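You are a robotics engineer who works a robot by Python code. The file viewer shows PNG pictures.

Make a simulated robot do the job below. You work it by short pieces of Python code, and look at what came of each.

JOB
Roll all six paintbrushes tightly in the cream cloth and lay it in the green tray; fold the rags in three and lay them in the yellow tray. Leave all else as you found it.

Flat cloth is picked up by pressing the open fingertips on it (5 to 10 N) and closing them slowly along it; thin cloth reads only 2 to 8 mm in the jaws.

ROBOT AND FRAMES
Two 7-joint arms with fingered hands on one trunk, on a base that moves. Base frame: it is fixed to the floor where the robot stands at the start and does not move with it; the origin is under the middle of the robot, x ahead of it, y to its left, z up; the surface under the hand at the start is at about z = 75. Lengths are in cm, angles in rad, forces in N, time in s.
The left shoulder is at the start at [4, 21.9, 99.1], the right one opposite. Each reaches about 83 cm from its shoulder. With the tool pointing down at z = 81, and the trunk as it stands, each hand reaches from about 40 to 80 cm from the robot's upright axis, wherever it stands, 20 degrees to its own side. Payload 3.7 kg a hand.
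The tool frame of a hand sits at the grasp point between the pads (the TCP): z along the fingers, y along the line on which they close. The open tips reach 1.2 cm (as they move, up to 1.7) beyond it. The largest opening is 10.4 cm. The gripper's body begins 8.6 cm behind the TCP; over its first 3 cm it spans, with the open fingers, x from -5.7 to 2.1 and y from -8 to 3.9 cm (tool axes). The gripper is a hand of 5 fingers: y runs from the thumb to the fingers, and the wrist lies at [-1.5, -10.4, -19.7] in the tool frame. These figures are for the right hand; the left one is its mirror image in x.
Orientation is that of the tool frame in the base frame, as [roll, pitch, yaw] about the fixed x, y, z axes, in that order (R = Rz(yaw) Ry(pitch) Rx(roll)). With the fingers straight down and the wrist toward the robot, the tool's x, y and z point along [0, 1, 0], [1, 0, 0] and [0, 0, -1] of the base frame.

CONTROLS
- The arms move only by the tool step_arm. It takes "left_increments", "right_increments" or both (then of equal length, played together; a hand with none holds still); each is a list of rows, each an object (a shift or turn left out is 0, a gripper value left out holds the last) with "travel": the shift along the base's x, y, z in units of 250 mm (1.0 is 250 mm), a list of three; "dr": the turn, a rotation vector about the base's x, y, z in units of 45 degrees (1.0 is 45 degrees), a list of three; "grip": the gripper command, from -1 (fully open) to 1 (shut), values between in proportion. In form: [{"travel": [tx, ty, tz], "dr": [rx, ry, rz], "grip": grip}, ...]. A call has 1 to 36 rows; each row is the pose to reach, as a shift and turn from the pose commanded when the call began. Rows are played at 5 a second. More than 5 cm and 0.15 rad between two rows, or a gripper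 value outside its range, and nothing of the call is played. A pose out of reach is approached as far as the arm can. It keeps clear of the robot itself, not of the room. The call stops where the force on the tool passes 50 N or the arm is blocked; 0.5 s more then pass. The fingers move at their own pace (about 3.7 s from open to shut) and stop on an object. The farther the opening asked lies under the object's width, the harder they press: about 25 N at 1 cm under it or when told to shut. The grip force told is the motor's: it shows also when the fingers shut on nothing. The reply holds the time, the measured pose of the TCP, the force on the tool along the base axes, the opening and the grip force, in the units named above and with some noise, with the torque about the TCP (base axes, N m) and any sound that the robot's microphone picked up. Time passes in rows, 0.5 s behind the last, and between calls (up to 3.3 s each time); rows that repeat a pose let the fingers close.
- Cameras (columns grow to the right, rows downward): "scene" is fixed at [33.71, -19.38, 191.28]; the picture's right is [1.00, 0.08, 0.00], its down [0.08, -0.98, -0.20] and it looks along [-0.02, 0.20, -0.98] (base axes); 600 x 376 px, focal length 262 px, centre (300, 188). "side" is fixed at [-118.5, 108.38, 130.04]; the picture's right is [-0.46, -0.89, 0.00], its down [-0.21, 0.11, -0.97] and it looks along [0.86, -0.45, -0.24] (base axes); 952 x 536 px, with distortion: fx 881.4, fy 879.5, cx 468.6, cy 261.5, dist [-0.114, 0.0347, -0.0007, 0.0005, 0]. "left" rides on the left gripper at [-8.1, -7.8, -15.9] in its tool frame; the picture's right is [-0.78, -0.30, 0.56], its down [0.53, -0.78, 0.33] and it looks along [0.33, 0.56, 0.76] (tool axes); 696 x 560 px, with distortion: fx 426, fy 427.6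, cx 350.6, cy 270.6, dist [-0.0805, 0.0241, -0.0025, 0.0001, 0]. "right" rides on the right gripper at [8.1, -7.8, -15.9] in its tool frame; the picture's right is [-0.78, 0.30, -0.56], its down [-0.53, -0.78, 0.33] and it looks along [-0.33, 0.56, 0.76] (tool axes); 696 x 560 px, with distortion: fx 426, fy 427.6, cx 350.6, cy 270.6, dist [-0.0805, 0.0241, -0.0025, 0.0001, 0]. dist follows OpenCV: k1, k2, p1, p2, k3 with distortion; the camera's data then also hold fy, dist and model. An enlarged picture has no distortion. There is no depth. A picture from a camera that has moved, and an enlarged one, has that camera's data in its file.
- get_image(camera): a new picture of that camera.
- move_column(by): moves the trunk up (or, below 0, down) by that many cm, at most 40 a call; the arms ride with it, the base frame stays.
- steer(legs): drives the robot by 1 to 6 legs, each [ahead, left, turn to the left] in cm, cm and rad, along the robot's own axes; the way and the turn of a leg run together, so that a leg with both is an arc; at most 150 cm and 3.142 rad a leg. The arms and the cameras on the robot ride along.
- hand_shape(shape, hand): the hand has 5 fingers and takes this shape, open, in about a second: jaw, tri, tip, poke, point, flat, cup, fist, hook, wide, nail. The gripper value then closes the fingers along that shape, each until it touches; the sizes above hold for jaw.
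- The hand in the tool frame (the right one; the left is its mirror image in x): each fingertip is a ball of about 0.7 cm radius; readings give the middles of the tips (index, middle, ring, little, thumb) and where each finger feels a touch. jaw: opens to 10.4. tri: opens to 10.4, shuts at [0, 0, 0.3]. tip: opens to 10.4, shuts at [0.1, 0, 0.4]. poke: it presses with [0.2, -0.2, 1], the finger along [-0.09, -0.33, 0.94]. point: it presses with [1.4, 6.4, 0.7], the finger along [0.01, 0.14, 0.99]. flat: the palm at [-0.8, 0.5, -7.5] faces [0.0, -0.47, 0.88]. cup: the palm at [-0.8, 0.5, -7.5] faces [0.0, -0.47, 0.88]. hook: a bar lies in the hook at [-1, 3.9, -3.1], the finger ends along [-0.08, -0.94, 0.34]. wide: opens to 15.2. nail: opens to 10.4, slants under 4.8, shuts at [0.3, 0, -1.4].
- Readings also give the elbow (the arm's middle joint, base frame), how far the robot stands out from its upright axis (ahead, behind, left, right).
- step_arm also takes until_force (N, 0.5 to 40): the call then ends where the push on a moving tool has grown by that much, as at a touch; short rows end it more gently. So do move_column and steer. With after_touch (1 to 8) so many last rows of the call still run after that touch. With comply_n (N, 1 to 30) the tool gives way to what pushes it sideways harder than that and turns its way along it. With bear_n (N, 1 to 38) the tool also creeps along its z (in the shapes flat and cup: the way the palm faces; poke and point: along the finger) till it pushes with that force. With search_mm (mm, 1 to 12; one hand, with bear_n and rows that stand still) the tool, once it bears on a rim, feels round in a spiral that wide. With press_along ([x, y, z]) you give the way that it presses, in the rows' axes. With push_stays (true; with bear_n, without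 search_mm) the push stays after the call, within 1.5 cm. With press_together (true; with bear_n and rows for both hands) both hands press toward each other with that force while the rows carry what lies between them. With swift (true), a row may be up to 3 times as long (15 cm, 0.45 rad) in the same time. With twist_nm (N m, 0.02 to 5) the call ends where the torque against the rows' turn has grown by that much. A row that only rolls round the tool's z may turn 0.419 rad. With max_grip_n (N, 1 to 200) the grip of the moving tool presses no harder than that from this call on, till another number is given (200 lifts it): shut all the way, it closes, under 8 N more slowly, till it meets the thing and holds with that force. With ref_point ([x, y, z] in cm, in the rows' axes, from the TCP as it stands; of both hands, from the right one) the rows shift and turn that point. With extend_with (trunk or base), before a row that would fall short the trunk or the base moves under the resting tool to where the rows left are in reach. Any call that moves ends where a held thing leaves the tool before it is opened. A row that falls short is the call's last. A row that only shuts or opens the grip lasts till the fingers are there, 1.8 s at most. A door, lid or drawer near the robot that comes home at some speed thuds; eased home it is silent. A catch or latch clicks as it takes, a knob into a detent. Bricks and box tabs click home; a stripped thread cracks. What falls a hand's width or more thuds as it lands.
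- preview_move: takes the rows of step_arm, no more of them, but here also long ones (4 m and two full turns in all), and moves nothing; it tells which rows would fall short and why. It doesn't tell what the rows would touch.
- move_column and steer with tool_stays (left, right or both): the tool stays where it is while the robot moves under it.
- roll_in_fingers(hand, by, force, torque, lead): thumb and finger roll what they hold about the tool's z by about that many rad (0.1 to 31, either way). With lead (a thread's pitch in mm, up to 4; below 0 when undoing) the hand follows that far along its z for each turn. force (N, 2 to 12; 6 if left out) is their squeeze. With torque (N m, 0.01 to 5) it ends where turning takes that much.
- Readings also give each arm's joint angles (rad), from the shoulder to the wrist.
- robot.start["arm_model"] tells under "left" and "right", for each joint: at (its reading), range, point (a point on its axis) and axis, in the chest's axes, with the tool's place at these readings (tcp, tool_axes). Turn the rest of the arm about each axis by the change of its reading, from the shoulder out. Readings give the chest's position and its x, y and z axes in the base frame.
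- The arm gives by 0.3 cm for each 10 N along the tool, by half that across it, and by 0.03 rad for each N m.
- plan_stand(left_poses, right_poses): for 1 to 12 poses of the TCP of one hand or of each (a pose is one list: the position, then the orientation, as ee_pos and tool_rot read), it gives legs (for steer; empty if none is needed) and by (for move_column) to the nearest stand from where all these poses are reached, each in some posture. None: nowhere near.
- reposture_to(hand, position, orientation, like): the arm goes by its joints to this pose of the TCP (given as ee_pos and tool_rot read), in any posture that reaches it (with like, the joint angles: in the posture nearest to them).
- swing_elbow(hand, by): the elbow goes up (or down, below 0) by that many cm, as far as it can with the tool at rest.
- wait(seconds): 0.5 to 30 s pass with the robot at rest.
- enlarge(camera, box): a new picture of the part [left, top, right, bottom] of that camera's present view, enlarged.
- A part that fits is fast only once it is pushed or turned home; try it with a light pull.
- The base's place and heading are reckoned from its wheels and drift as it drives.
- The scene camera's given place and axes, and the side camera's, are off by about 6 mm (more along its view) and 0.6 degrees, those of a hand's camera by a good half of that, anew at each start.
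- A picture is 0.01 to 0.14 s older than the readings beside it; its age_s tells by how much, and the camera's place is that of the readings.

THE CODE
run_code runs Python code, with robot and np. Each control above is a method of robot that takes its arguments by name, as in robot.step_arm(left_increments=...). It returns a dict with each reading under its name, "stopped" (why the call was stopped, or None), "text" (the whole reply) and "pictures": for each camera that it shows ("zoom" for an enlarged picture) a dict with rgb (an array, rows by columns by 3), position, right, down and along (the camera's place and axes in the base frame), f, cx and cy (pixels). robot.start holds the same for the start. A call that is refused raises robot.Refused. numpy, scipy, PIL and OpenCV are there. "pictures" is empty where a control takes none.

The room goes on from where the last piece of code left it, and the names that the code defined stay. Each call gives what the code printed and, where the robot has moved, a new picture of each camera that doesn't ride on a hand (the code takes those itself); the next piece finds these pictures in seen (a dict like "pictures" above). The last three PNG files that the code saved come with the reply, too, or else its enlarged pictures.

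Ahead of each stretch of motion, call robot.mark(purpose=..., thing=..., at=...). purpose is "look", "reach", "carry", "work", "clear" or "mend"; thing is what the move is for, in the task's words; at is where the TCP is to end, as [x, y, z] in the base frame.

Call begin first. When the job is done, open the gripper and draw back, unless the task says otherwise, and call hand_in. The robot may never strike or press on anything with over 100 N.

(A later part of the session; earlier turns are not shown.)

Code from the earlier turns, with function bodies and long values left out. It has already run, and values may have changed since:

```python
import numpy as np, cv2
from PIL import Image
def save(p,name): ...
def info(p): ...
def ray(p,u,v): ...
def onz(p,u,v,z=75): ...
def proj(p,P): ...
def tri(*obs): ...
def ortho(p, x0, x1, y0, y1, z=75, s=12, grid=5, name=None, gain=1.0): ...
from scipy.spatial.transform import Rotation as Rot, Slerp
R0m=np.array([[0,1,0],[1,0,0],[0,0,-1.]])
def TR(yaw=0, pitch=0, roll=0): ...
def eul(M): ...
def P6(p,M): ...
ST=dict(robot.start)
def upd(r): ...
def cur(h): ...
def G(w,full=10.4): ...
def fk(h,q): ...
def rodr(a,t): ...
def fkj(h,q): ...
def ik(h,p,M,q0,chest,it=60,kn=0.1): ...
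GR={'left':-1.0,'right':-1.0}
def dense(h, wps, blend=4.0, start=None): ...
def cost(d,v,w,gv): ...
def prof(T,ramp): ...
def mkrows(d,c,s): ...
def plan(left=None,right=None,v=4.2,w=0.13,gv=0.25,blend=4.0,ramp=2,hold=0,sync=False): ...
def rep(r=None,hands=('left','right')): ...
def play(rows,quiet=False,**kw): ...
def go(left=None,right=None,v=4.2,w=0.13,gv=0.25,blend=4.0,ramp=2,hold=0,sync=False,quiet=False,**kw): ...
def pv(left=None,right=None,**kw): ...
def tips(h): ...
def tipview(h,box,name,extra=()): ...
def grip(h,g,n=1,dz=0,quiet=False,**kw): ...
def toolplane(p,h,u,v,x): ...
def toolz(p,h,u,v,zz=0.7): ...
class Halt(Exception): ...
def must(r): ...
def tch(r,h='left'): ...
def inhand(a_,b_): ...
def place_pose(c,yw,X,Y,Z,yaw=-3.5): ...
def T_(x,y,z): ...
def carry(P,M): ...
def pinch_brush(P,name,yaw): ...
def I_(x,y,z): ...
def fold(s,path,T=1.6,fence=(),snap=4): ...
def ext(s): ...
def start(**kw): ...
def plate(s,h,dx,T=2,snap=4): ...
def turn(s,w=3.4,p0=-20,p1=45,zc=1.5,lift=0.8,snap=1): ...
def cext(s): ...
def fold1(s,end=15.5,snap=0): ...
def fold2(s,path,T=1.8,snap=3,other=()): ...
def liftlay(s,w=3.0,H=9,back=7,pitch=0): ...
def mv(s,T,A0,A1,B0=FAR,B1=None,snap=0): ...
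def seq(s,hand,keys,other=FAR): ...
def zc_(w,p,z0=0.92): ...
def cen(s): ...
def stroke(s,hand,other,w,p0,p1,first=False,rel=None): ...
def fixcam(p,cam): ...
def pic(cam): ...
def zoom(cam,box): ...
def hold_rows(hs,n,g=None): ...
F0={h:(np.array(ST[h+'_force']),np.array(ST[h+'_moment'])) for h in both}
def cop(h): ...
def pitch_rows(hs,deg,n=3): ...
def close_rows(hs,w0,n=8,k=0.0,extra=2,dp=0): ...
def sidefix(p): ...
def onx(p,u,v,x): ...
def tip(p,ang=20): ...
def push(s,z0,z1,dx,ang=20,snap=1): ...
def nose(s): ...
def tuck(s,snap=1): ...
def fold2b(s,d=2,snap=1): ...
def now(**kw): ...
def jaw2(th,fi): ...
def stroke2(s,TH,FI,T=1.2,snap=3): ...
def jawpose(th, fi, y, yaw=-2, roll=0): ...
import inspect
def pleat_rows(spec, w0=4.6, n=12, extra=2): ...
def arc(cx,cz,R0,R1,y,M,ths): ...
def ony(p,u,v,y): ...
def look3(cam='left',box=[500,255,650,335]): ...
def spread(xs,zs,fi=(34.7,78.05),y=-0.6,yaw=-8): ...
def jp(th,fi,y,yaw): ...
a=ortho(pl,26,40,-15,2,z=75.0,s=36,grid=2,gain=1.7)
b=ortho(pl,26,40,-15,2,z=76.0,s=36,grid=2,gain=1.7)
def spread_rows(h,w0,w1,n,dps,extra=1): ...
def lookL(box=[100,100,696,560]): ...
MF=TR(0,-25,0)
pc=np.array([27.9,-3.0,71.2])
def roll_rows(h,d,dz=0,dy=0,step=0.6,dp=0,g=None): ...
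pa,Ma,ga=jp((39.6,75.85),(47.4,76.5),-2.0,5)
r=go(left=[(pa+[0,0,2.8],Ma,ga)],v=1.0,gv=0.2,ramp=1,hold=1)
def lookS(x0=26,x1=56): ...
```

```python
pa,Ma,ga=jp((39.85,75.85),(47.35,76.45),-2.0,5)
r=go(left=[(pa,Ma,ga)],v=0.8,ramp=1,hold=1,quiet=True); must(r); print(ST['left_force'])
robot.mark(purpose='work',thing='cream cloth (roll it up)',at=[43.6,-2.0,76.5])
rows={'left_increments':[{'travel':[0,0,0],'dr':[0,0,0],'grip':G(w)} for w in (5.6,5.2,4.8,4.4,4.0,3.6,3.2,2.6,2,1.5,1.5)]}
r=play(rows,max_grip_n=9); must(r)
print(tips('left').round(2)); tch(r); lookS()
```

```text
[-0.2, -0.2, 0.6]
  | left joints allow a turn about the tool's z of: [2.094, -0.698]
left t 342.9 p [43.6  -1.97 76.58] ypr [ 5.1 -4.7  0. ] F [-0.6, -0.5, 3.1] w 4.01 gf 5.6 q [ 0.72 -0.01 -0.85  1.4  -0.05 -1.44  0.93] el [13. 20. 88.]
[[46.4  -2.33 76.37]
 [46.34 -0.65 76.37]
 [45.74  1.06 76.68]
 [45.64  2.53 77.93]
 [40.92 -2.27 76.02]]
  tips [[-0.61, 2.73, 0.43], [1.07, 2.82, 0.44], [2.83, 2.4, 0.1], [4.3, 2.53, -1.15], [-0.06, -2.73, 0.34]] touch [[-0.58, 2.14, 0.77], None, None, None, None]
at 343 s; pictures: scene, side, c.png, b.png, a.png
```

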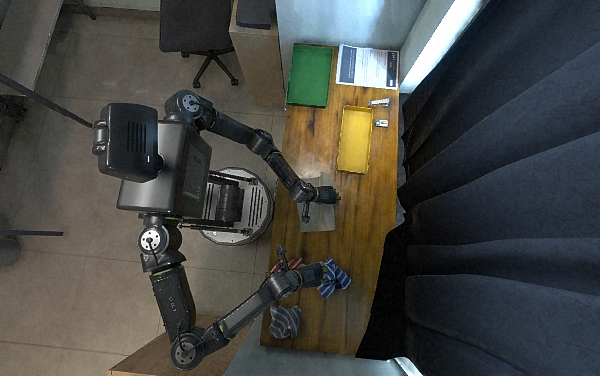

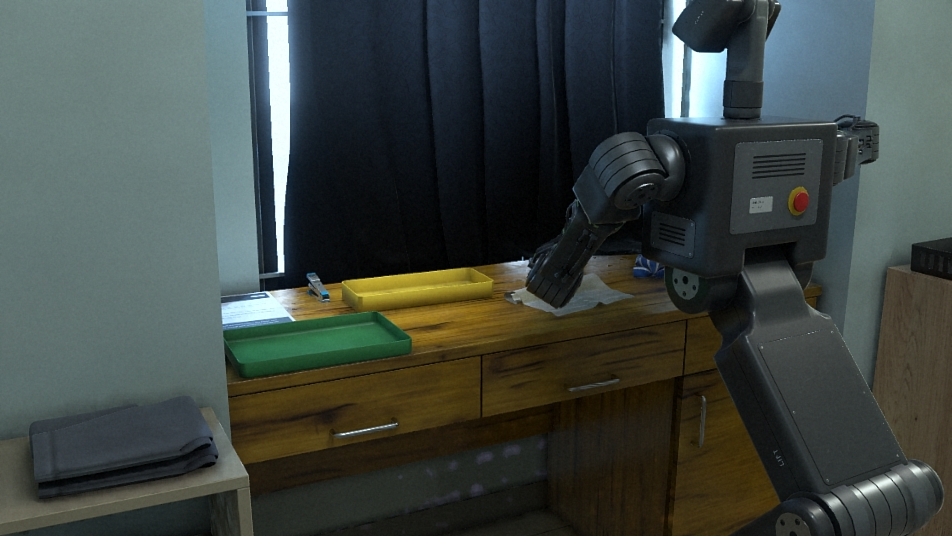

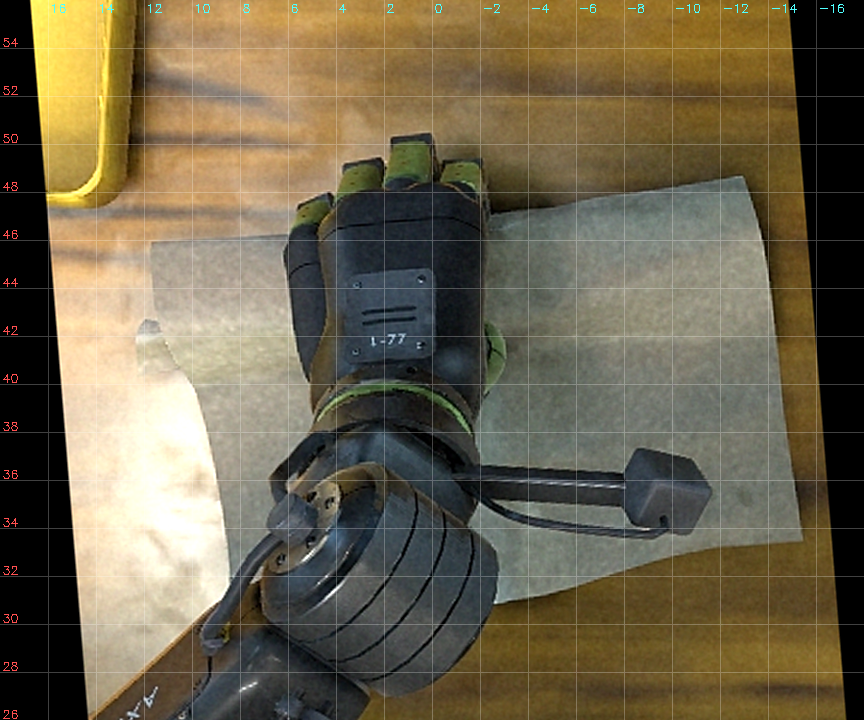

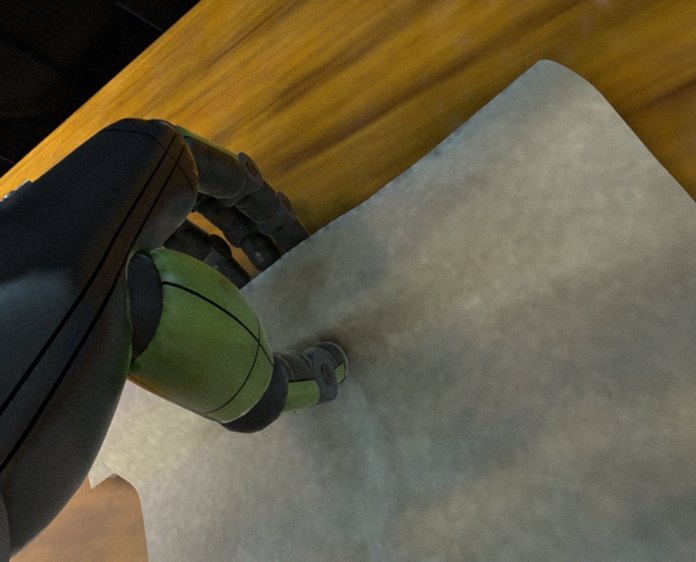

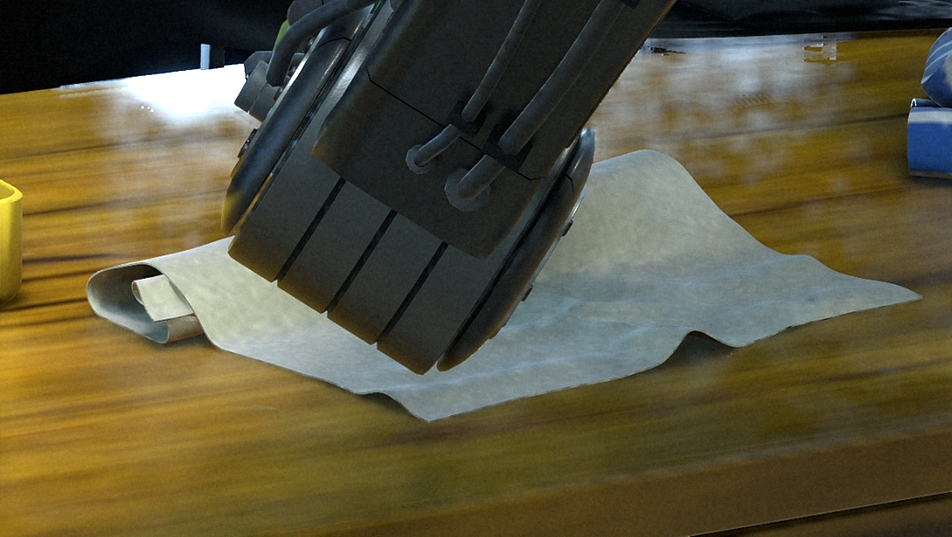

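```python
def fpose(fx,fz,y,yaw,pit,fy=2.75):
    M=TR(yaw,pit,0); f=M@np.array([0,fy,0.42]); return (np.array([fx-f[0],y,fz-f[2]]),M,None)
W=[fpose(46.3,76.1,-2.2,5,8),fpose(46.1,75.8,-2.5,4,22),fpose(45.8,75.75,-2.9,3,35),fpose(45.6,75.75,-3.2,2,46)]
pv(left=W,v=0.8,w=0.09,blend=0)
r=go(left=W,v=0.8,w=0.08,blend=0,ramp=1,hold=1); must(r)
print(tips('left').round(2)); tch(r); lookS()
```

```text
12 rows: left hand would fall short: row 10, 11, 12 (row 10: the arm is stretched; short by 0.4 cm and 0.105 rad; no clear posture reaches the last pose from here; it does with the base 10.0 cm ahead and 0.0 to the left; it does with the tool turned by [0.017, -0.524, 0.0] rad about the base axes; with extend_with the robot looks for a place from which the rows are in reach)
left fingertips at the last pose, as now bent (base frame): [[45.6, -3.7, 75.7], [45.6, -2.1, 75.6], [45.5, -0.3, 76.1], [46.4, 1.2, 77.0], [41.9, -3.3, 79.7]]
  | left hand out of reach, approached as far as the arm can: row 11 (row 11: the arm is stretched; short by 0.4 cm and 0.087 rad)
  | left joints allow a turn about the tool's z of: [0.524, 0.0]
left t 345.8 p [43.81 -2.83 77.58] ypr [ 3.1 35.2  0.4] F [0.9, 0.0, -0.3] w 1.75 gf 8.3 q [ 1.32 -0.32 -0.96  0.16  0.85 -1.41  0.51] el [ 20.  10. 105.]
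[[44.58 -3.38 76.77]
 [44.83 -1.64 76.42]
 [44.78 -0.11 76.85]
 [45.54  1.58 77.7 ]
 [43.4  -3.   77.87]]
  tips [[-0.59, 1.07, 0.23], [1.13, 1.55, 0.33], [2.66, 1.34, -0.03], [4.32, 1.54, -1.21], [-0.15, -0.51, 0.0]] touch None
at 347 s; pictures: scene, side, c.png, b.png, a.png
```

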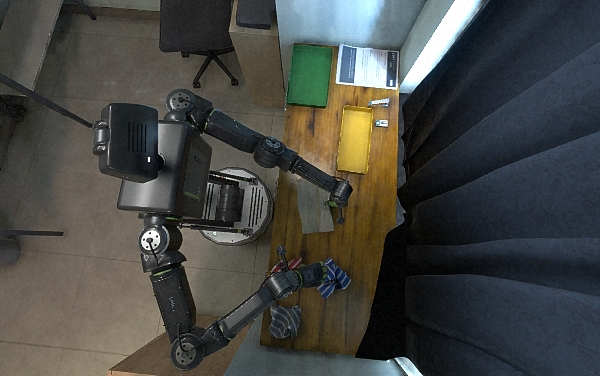

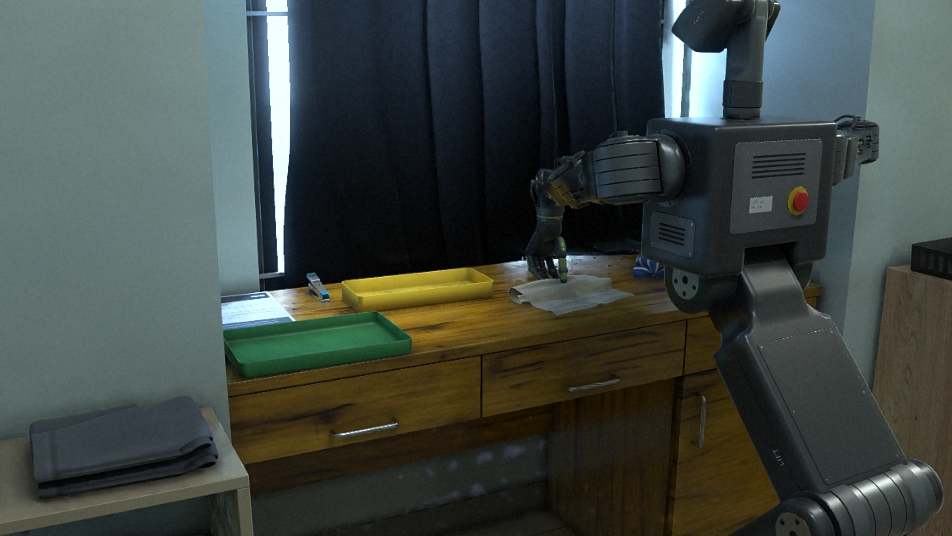

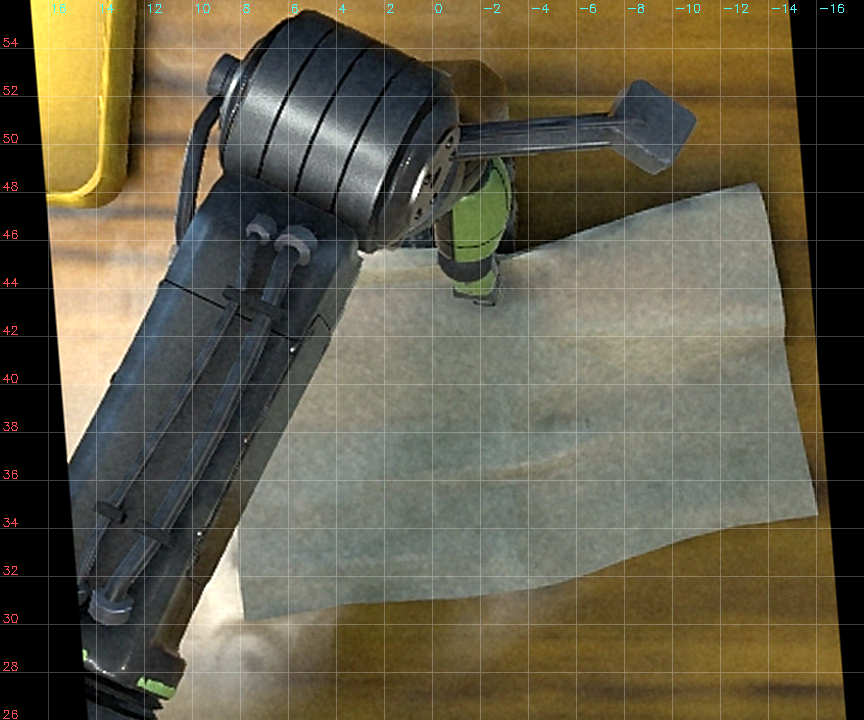

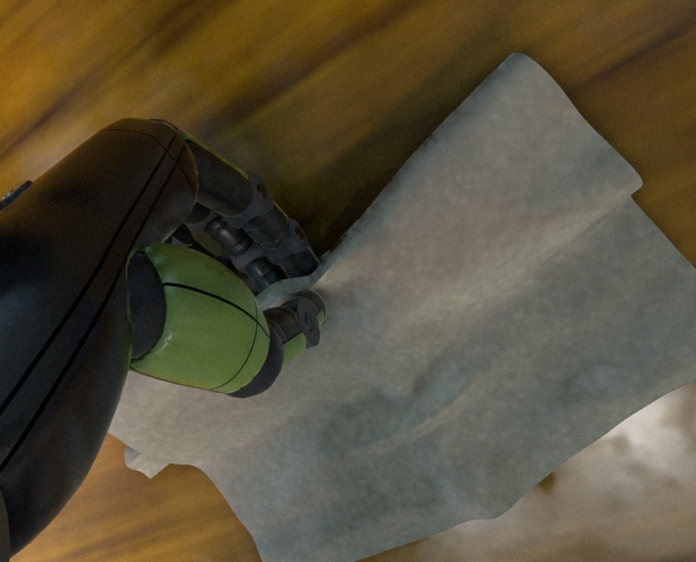

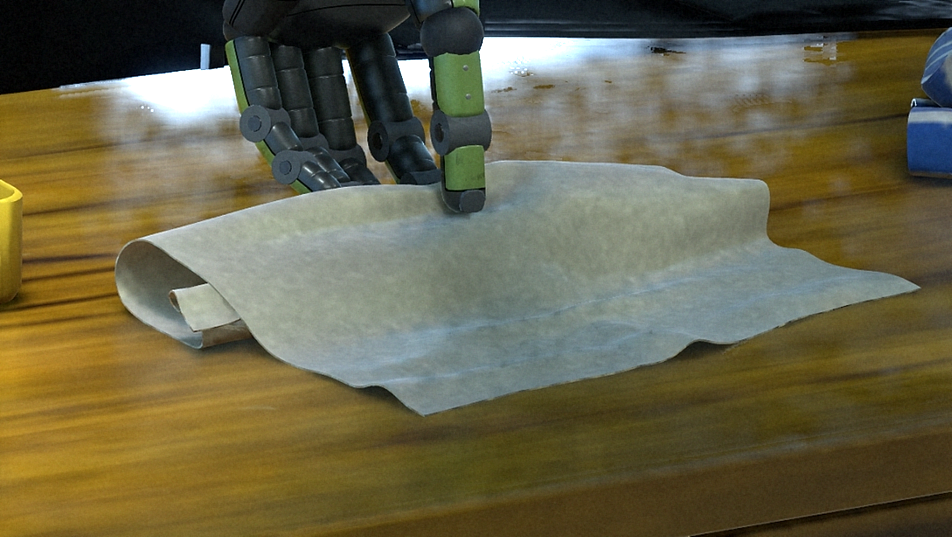

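```python
robot.mark(purpose='clear',thing='cream cloth',at=[41.0,-2.5,83.0])
p,M=cur('left')
r=go(left=[(p+[-0.6,0,0.3],TR(3,28,0),G(3.0))],v=0.5,w=0.06,gv=0.14,ramp=1,hold=1,max_grip_n=200,quiet=True); must(r)
r=go(left=[(p+[-1.2,0,3],TR(3,15,0),G(4.0)),((38,-1.0,84),TR(0,8,0),G(4.6))],v=1.6,blend=1.5,ramp=1,hold=1); must(r)
lookS()
s=zoom('side',[500,272,560,310]); Image.fromarray(np.clip(np.asarray(s['rgb']).astype(float)*2.0,0,255).astype(np.uint8)).save('b.png')
```

```text
| left joints allow a turn about the tool's z of: [2.269, -1.745]
left t 349.8 p [37.99 -1.01 84.11] ypr [-0.   8.1  0.1] F [0.1, -0.2, 0.2] w 4.52 gf 0.0 q [ 1.23  0.26 -1.32  1.61  0.75 -1.58  1.24] el [ 20.  28. 101.]
at 350 s; pictures: scene, side, c.png, a.png, b.png
```

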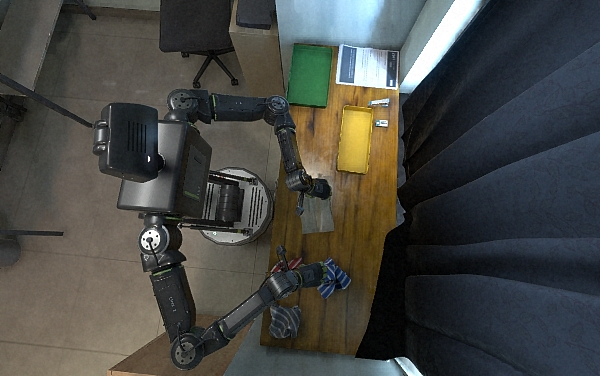

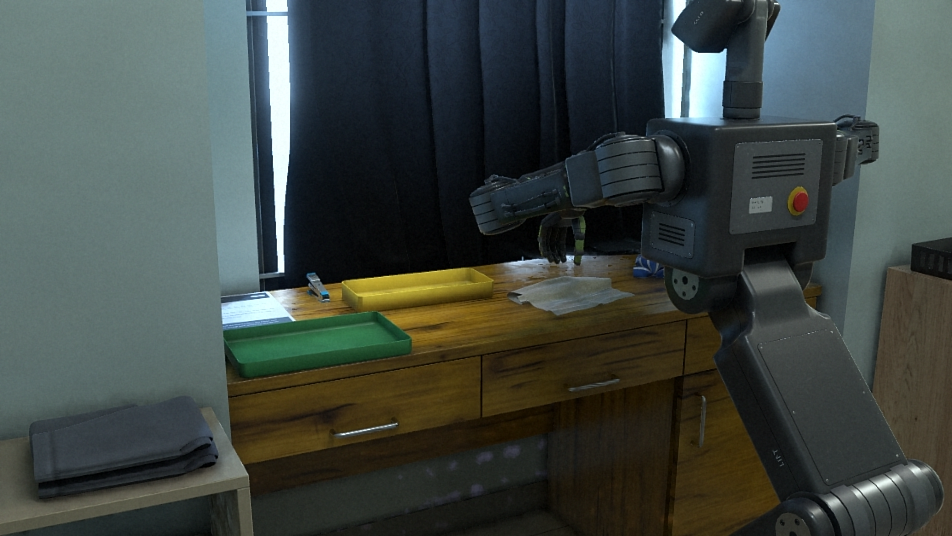

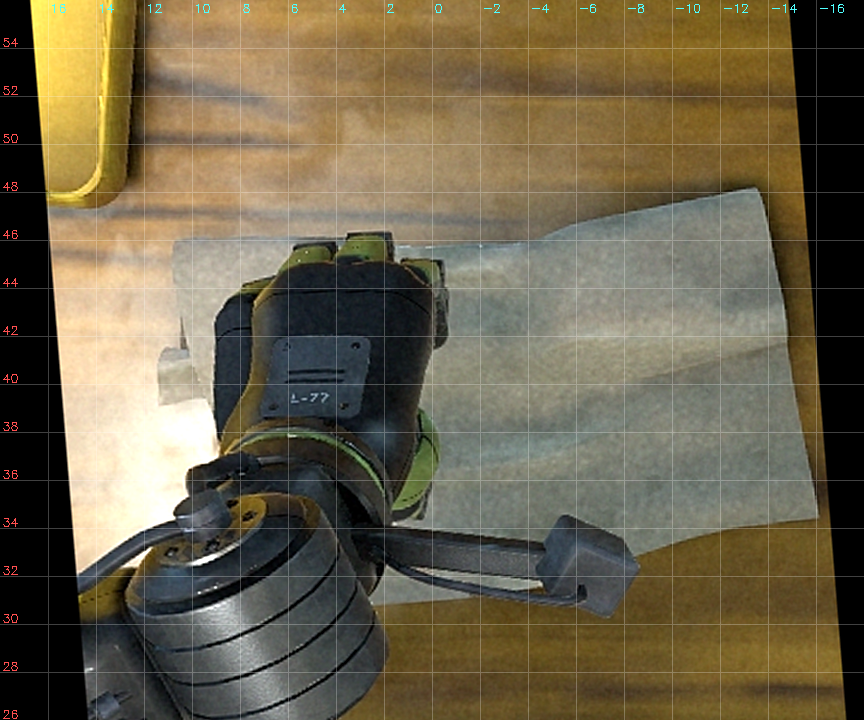

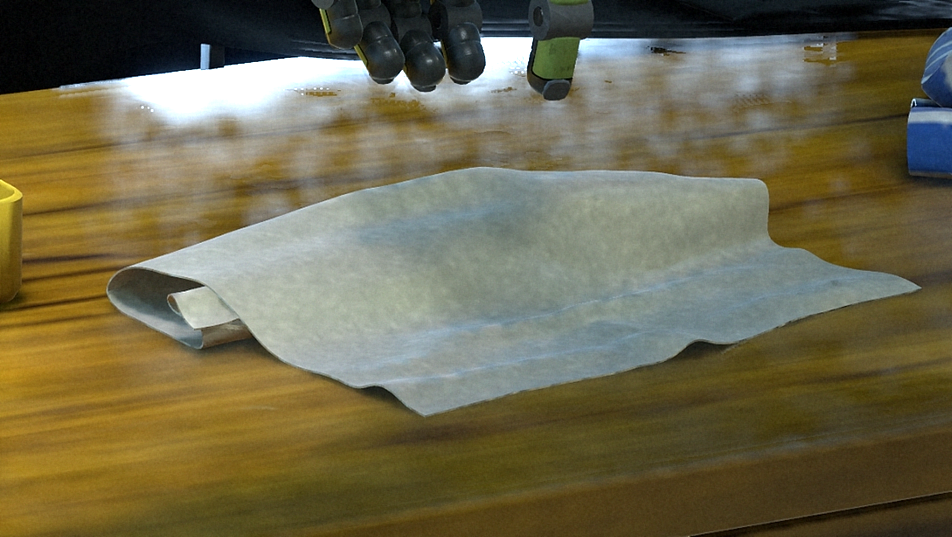

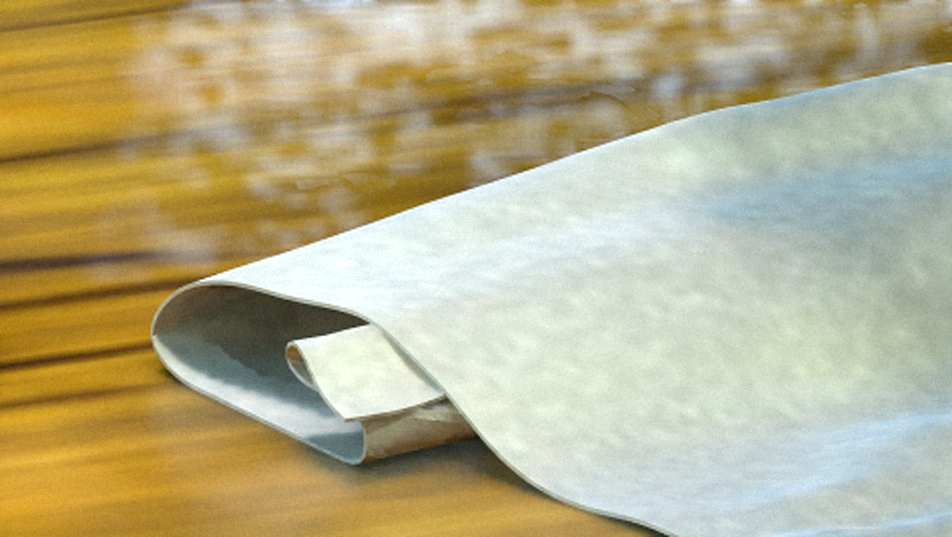

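```python
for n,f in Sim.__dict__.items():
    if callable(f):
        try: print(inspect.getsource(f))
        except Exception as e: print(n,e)
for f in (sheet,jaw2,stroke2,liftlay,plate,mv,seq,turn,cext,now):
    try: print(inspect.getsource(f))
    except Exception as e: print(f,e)
import shutil,os; print(shutil.which('gcc'),shutil.which('cc'),os.cpu_count())
for m in ('numba','mujoco','torch','jax','cffi','matplotlib'):
    try: __import__(m); print(m,'ok')
    except Exception as e: print(m,'no')
```

```text
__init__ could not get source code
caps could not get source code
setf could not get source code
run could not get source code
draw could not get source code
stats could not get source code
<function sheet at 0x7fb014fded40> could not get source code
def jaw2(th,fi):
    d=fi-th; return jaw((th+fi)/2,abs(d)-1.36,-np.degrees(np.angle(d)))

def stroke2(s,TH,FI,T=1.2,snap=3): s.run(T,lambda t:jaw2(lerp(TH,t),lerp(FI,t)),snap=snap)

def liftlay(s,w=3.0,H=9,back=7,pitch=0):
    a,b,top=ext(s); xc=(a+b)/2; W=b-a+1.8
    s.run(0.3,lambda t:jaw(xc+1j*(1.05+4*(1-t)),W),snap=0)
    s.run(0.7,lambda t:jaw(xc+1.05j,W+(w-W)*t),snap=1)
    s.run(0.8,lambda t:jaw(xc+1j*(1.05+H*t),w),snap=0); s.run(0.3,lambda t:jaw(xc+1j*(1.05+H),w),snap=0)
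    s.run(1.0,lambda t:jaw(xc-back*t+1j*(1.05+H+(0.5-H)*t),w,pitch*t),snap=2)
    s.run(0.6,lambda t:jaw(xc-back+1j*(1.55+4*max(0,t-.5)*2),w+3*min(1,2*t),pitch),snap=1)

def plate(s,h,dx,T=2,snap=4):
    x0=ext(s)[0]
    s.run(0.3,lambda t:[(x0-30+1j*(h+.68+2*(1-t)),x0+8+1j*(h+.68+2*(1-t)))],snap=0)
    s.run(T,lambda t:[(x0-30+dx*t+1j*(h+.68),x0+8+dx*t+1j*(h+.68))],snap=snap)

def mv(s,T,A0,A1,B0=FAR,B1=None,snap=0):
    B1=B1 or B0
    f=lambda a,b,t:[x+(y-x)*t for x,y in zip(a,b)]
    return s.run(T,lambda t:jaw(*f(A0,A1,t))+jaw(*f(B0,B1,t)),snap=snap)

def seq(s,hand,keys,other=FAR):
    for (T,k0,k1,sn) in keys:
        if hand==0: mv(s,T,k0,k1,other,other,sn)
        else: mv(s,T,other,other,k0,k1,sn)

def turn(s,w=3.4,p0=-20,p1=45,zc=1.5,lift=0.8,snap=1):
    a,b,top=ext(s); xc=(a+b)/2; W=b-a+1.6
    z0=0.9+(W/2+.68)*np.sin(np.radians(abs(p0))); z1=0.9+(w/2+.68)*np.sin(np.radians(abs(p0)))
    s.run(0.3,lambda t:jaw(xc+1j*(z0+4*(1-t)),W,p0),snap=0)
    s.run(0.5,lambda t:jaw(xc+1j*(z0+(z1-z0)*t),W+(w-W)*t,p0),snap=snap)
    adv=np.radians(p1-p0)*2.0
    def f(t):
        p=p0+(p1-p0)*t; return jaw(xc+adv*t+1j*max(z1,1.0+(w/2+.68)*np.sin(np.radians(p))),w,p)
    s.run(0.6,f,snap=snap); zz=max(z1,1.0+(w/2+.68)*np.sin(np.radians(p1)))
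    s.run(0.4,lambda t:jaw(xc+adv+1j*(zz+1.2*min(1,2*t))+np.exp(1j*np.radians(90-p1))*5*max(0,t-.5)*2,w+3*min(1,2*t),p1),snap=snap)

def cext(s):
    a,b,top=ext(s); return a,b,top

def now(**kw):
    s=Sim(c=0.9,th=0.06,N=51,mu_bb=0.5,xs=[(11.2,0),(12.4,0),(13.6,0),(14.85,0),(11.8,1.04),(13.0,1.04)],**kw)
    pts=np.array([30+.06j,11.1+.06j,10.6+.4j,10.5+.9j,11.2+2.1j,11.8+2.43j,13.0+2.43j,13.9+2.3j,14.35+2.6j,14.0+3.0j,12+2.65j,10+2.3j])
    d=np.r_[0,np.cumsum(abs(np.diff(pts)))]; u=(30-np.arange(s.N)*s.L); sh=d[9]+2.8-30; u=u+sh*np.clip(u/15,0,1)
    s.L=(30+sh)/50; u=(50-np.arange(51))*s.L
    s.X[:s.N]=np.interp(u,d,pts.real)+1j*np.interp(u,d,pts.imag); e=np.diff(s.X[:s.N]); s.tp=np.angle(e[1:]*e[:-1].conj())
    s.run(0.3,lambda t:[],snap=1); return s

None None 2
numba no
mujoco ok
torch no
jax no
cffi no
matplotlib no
at 350 s; pictures: none, as the robot has not moved
```

```python
pr=zoom('right',[0,0,300,280]); Image.fromarray(np.clip(np.asarray(pr['rgb']).astype(float)*1.4,0,255).astype(np.uint8)).save('a.png')
pl=pic('left'); Image.fromarray(np.clip(np.asarray(pl['rgb']).astype(float)*1.4,0,255).astype(np.uint8)).save('b.png')
s=zoom('side',[500,262,645,322]); sf=sidefix(s)
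im=np.clip(np.asarray(s['rgb']).astype(float)*2.0,0,255).astype(np.uint8).copy()
for y in (10.5,-2,-14):
    for x in (38,40,42,44,46):
        for z in (75,76,77,78):
            u,v=proj(sf,np.array([x,y,z])); cv2.circle(im,(int(u),int(v)),2,{38:(255,0,0),40:(0,255,0),42:(0,0,255),44:(255,255,0),46:(255,0,255)}[x],-1)
Image.fromarray(im).save('c.png')
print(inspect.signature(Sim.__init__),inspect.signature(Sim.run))
```

```text
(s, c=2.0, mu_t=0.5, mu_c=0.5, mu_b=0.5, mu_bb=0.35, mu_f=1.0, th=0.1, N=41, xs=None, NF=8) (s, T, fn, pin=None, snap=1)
at 350 s; pictures: a.png, b.png, c.png
```

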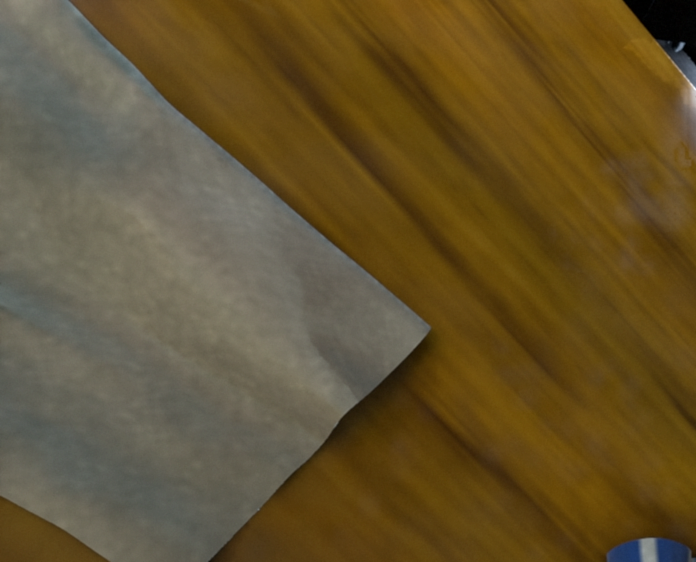

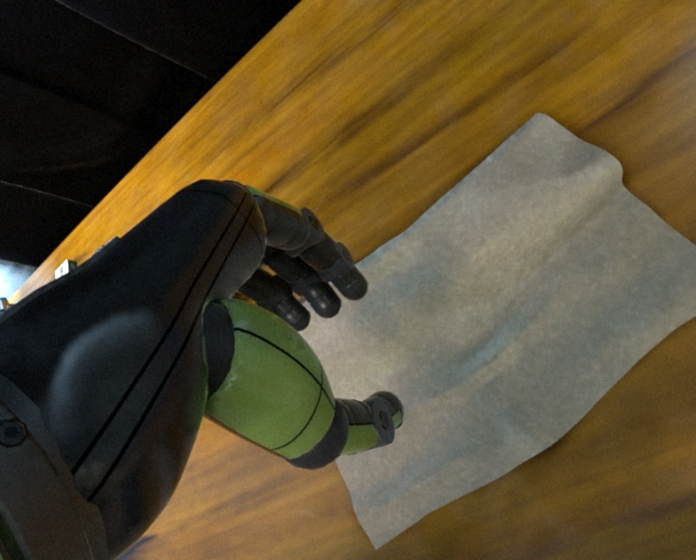

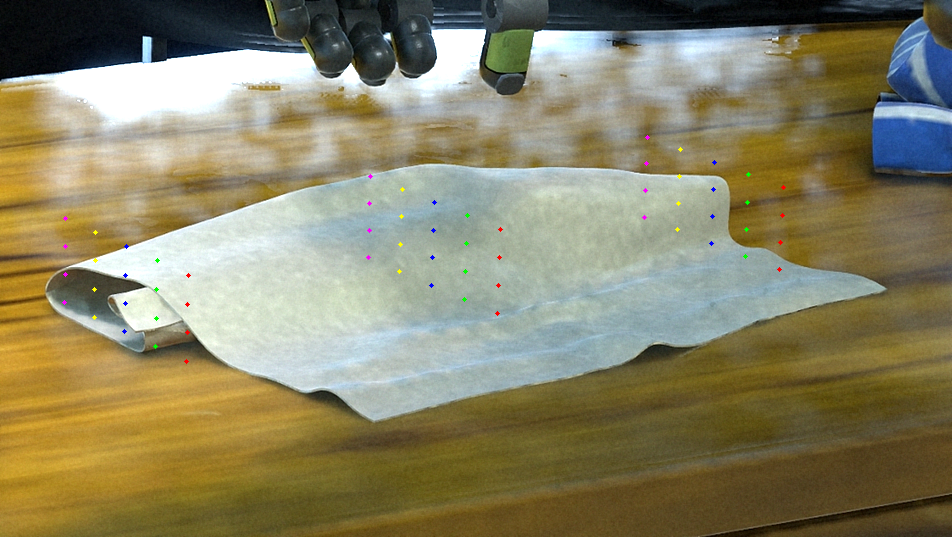

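```python
robot.mark(purpose='mend',thing='cream cloth (open the loose wrap)',at=[33.7,3.0,76.1])
ML=TR(-10,-1.0,-2.0); MR=TR(27,-1.0,2.0)
def by_thumb(M,tx,ty,z,w=4.6): 
    t=M@np.array([0,-(w+1.5)/2,0.33]); return np.array([tx-t[0],ty-t[1],z])
pL=by_thumb(ML,30.75,3.6,77.2); pR=by_thumb(MR,34.65,-13.6,77.5)
print(pL,pR)
Lw=[(pL+[0.5,0,4],ML,G(4.6)),(pL,ML,G(4.6))]; Rw=[(pR+[0,-3,7],TR(24,0,1),G(4.6)),(pR+[0,0,2.5],MR,G(4.6)),(pR,MR,G(4.6))]
pv(left=Lw+[((40,3.2,83),ML,1),((48,3.6,85),TR(-10,-8,-2),1),((57,3.9,77),TR(-12,-12,-2),1)],right=Rw[1:]+[((43,-12.2,83),MR,1),((50,-11.9,85),TR(25,-8,2),1),((59.2,-11.6,77.3),TR(23,-12,2),1)],sync=True)
```

```text
[33.75  3.08 77.2 ] [ 37.37 -12.23  77.5 ]
16 rows: right hand would fall short: row 16 (row 16: joint 7 at its end (1 is at the shoulder); short by 0.6 cm and 0.0 rad; another posture of the arm reaches the last pose; with extend_with the robot looks for a place from which the rows are in reach)
left fingertips at the last pose, as now bent (base frame): [[59.8, 2.7, 77.2], [60.2, 4.3, 77.2], [60.5, 6.0, 77.5], [60.8, 7.5, 78.7], [54.2, 4.5, 76.1]]
right fingertips at the last pose, as now bent (base frame): [[61.7, -9.9, 77.6], [62.4, -11.4, 77.5], [63.0, -13.0, 77.9], [63.6, -14.5, 79.0], [56.4, -12.7, 76.4]]
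at 350 s; pictures: scene, side
```

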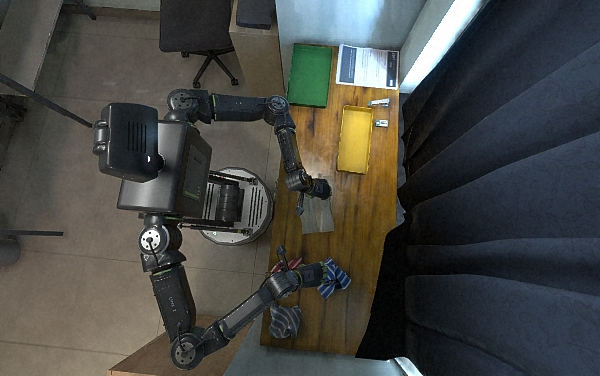

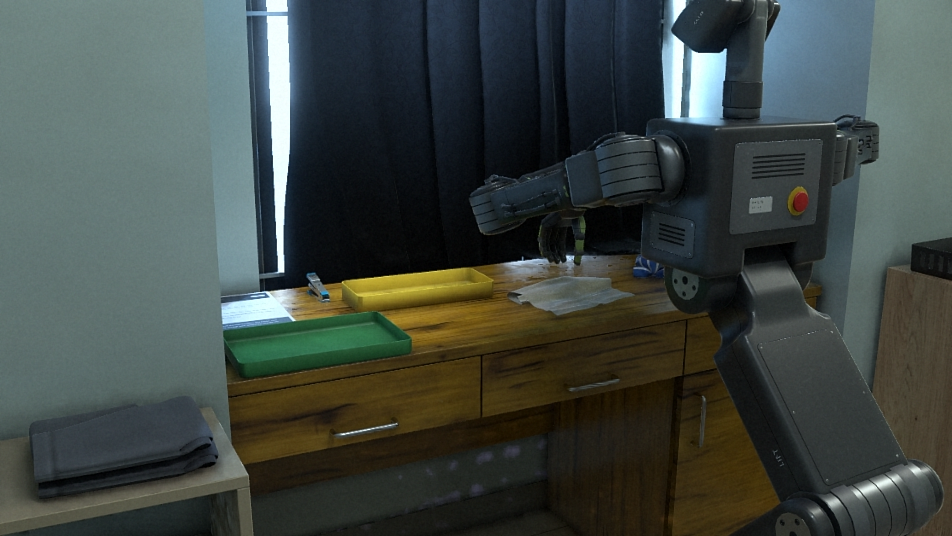

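```python
chest=np.array([-13.1,0.2,111.0]); print([k for k in ST if 'chest' in k or 'trunk' in k], ST.get('chest'), ST.get('chest_position'))
ql=np.array([0.9,0.4,-0.95,1.8,0.5,-1.5,0.8])
tl,Ml,_,_=fkj('left',ql); print(tl,Ml.round(2))
import itertools
for sg in itertools.product((1,-1),repeat=3):
    q=ql.copy(); q[4:]*=sg; t,M,_,_=fkj('right',q); print(sg,t.round(1),Rot.from_matrix(M@R0m.T).as_euler('ZYX',degrees=True).round(0))
print(Rot.from_matrix(Ml@R0m.T).as_euler('ZYX',degrees=True).round(0))
```

```text
['trunk travel left (down, up)', 'chest position', 'chest axes'] None None
[ 52.78   5.28 -26.79] [[ 0.2   0.98  0.03]
 [ 0.98 -0.2  -0.01]
 [-0.    0.03 -1.  ]]
(1, 1, 1) [ 52.8  -5.6 -26.8] [12. -2.  0.]
(1, 1, -1) [ 55.4 -10.2 -25.5] [ 78.  29. -45.]
(1, -1, 1) [28.4 -6.6  9.9] [-104.  -35. -139.]
(1, -1, -1) [32.9 -7.7 12.8] [-172.   -4. -176.]
(-1, 1, 1) [ 62.6 -17.7 -12.1] [  2. -46. -32.]
(-1, 1, -1) [ 61.2 -21.4  -8.3] [  29.   20. -103.]
(-1, -1, 1) [24.4  4.  -8.1] [-158.  -22.  -80.]
(-1, -1, -1) [24.9  3.8 -2.7] [ 174.   43. -150.]
[-12.  -2.  -0.]
at 350 s; pictures: none, as the robot has not moved
```

```python
robot.mark(purpose='mend',thing='cream cloth (open the loose wrap)',at=[37.4,-12.2,76.4])
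tgt=np.array([37.5,-20.0,88.0]); Mt=TR(25,0,1)
q,e,mg,pts=ik('right',tgt,Mt,[0.9,0.55,-0.9,2.0,0.5,-1.5,0.8],chest); print(q.round(2),e,mg,pts[3].round(0))
r=upd(robot.reposture_to(hand='right',position=tgt.tolist(),orientation=Rot.from_matrix(Mt).as_euler('xyz').tolist(),like=q.tolist())); rep(r,['right']); must(r)
Lw=[(pL+[0.5,0,4],ML,G(4.6)),(pL,ML,G(4.6))]; Rw=[(pR+[0,-0.5,4],MR,G(4.6)),(pR,MR,G(4.6))]
pv(left=Lw+[((40,3.2,83),ML,1),((48,3.6,85),TR(-10,-8,-2),1),((57,3.9,77),TR(-12,-12,-2),1)],right=Rw+[((43,-12.2,83),MR,1),((50,-11.9,85),TR(25,-8,2),1),((59.2,-11.6,77.3),TR(23,-12,2),1)],sync=True)
r=go(left=Lw,right=Rw,v=2.5,blend=2,hold=2); must(r)
for h in('left','right'):
    F0[h]=(np.array(ST[h+'_force']),np.array(ST[h+'_moment'])); print(tips(h).round(2))
pr=pic('right'); pl=pic('left')
a=ortho(pr,27,45,-19,-3,z=75.1,s=30,grid=2,gain=1.5); b=ortho(pl,27,45,-5,11,z=74.85,s=30,grid=2,gain=1.5)
Image.fromarray(np.hstack([b,a])).save('a.png')
```

```text
[ 1.09  0.96 -1.06  1.92  1.08 -1.17  0.47] 1.833936164189142e-14 0.5933409872294833 [  9. -47. 103.]
Traceback (most recent call last):
  File "code138", line 4, in <module>
    r=upd(robot.reposture_to(hand='right',position=tgt.tolist(),orientation=Rot.from_matrix(Mt).as_euler('xyz').tolist(),like=q.tolist())); rep(r,['right']); must(r)
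          ~~~~~~~~~~~~~~~~~~^^^^^^^^^^^^^^^^^^^^^^^^^^^^^^^^^^^^^^^^^^^^^^^^^^^^^^^^^^^^^^^^^^^^^^^^^^^^^^^^^^^^^^^^^^^^^^^^^^^^^^^^^^^^^
Refused: it found no way there; nothing moved
at 350 s; pictures: scene, side
```

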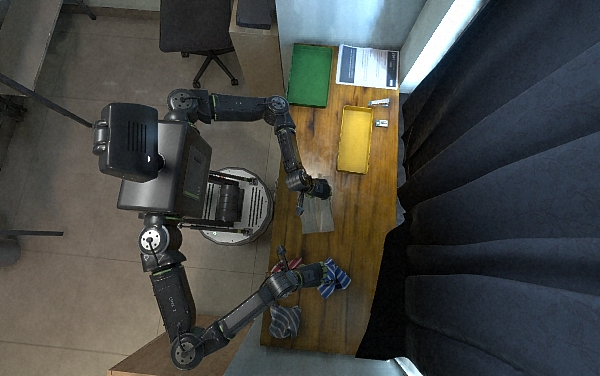

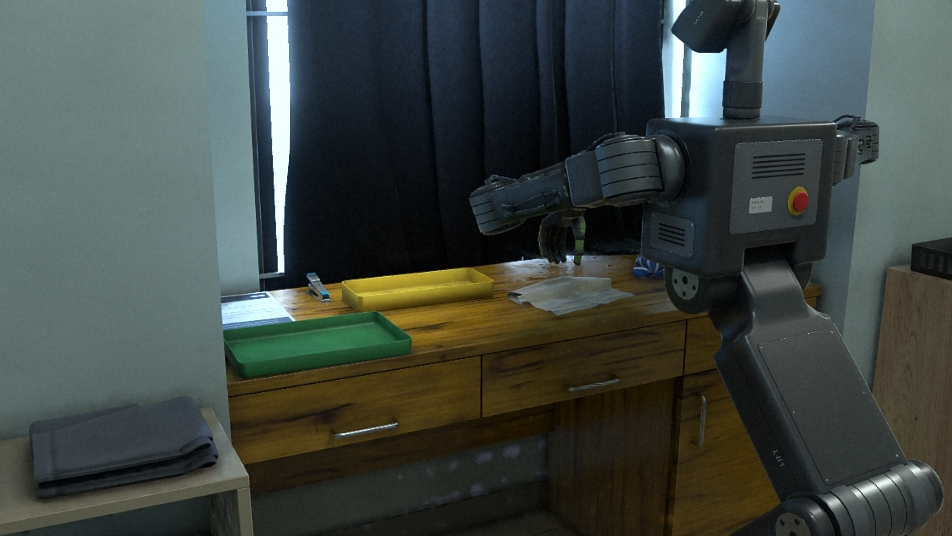

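```python
Lw=[(pL+[0.5,0,4],ML,G(4.6)),(pL,ML,G(4.6))]; Rw=[(pR+[0,-0.5,4],MR,G(4.6)),(pR,MR,G(4.6))]
import io,contextlib
def pvq(**kw):
    b=io.StringIO()
    with contextlib.redirect_stdout(b): pv(**kw)
    return b.getvalue().split('\n')[0][:330]
for yw,pt,ro in ((23,0,2),(23,-6,2),(30,-6,2),(18,-6,2),(23,-6,8),(23,-6,-5),(30,-12,-3)):
    print((yw,pt,ro),pvq(left=Lw+[((40,3.2,83),ML,1),((48,3.6,85),TR(-10,-4,-2),1),((57,3.9,77),TR(-12,-8,-2),1)],right=Rw+[((43,-12.2,83),MR,1),((50,-11.9,85),TR(25,pt/2,ro),1),((59.2,-11.6,77.3),TR(yw,pt,ro),1)],sync=True))
```

```text
(23, 0, 2) 16 rows: right hand would fall short: row 15, 16 (row 15: joint 7 at its end (1 is at the shoulder); short by 2.8 cm and 0.0 rad; the last pose is in reach with the trunk moved by -5.0 cm; with extend_with the robot looks for a place from which the rows are in reach)
(23, -6, 2) 16 rows: right hand would fall short: row 15, 16 (row 15: joint 7 at its end (1 is at the shoulder); short by 1.1 cm and 0.0 rad; another posture of the arm reaches the last pose; with extend_with the robot looks for a place from which the rows are in reach)
(30, -6, 2) 16 rows: right hand would fall short: row 14, 15, 16 (row 14: joint 7 at its end (1 is at the shoulder); short by 1.4 cm and 0.017 rad; another posture of the arm reaches the last pose; with extend_with the robot looks for a place from which the rows are in reach)
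(18, -6, 2) 16 rows: every row is in reach
(23, -6, 8) 16 rows: right hand would fall short: row 14, 15, 16 (row 14: joint 7 at its end (1 is at the shoulder); short by 1.5 cm and 0.0 rad; another posture of the arm reaches the last pose; with extend_with the robot looks for a place from which the rows are in reach)
(23, -6, -5) 16 rows: every row is in reach
(30, -12, -3) 16 rows: right hand would fall short: row 16 (row 16: joint 7 at its end (1 is at the shoulder); short by 1.5 cm and 0.017 rad; another posture of the arm reaches the last pose; with extend_with the robot looks for a place from which the rows are in reach)
at 350 s; pictures: scene, side
```

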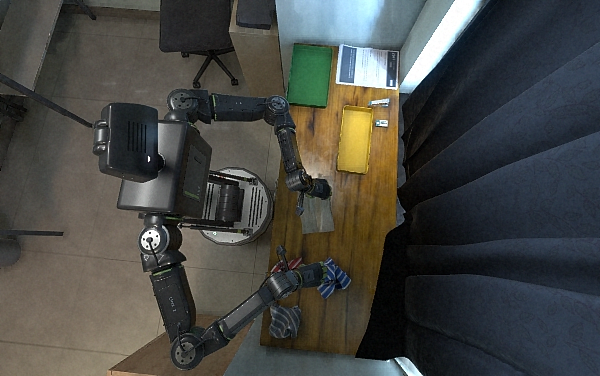

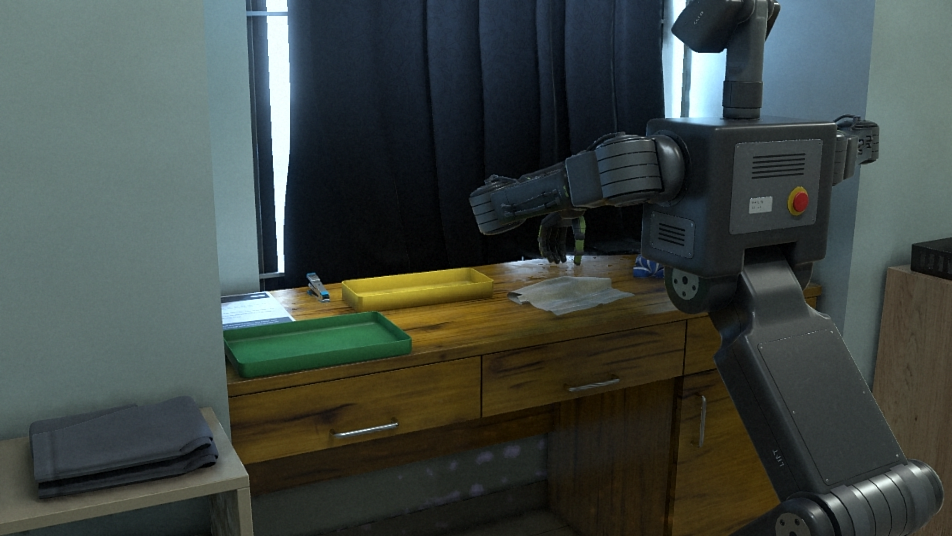

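```python
robot.mark(purpose='mend',thing='cream cloth (open the loose wrap)',at=[33.7,3.1,76.1])
r=go(left=Lw,right=Rw,v=2.8,blend=2,hold=2); must(r)
for h in('left','right'):
    F0[h]=(np.array(ST[h+'_force']),np.array(ST[h+'_moment'])); print(tips(h).round(2))
pr=pic('right'); pl=pic('left')
a=ortho(pr,27,45,-19,-3,z=75.1,s=30,grid=2,gain=1.5); b=ortho(pl,27,45,-5,11,z=74.85,s=30,grid=2,gain=1.5)
Image.fromarray(np.hstack([b,a])).save('a.png')
```

```text
| left joints allow a turn about the tool's z of: [3.665, -1.92]
  | right joints allow a turn about the tool's z of: [5.76, -0.349]
left t 352.6 p [33.76  3.12 77.17] ypr [-9.9 -0.8 -1.8] F [0.0, -0.2, 0.3] w 4.52 gf 0.1 q [ 1.04  0.51 -1.44  1.91  0.48 -1.34  1.27] el [16. 36. 97.]
right t 352.6 p [ 37.31 -12.16  77.48] ypr [27.1 -1.1  2.1] F [-0.3, 0.2, 0.1] w 4.54 gf 0.0 q [ 1.34  0.78 -1.74  1.83 -2.32  0.78 -2.24] el [ 14. -43. 106.]
[[36.59  2.01 76.83]
 [36.93  3.67 76.79]
 [37.25  5.35 77.08]
 [37.63  6.83 78.26]
 [30.85  3.65 76.79]]
[[ 39.69 -10.34  77.19]
 [ 40.48 -11.77  77.11]
 [ 41.27 -13.25  77.45]
 [ 42.13 -14.59  78.56]
 [ 34.55 -13.57  77.12]]
at 353 s; pictures: scene, side, a.png
```

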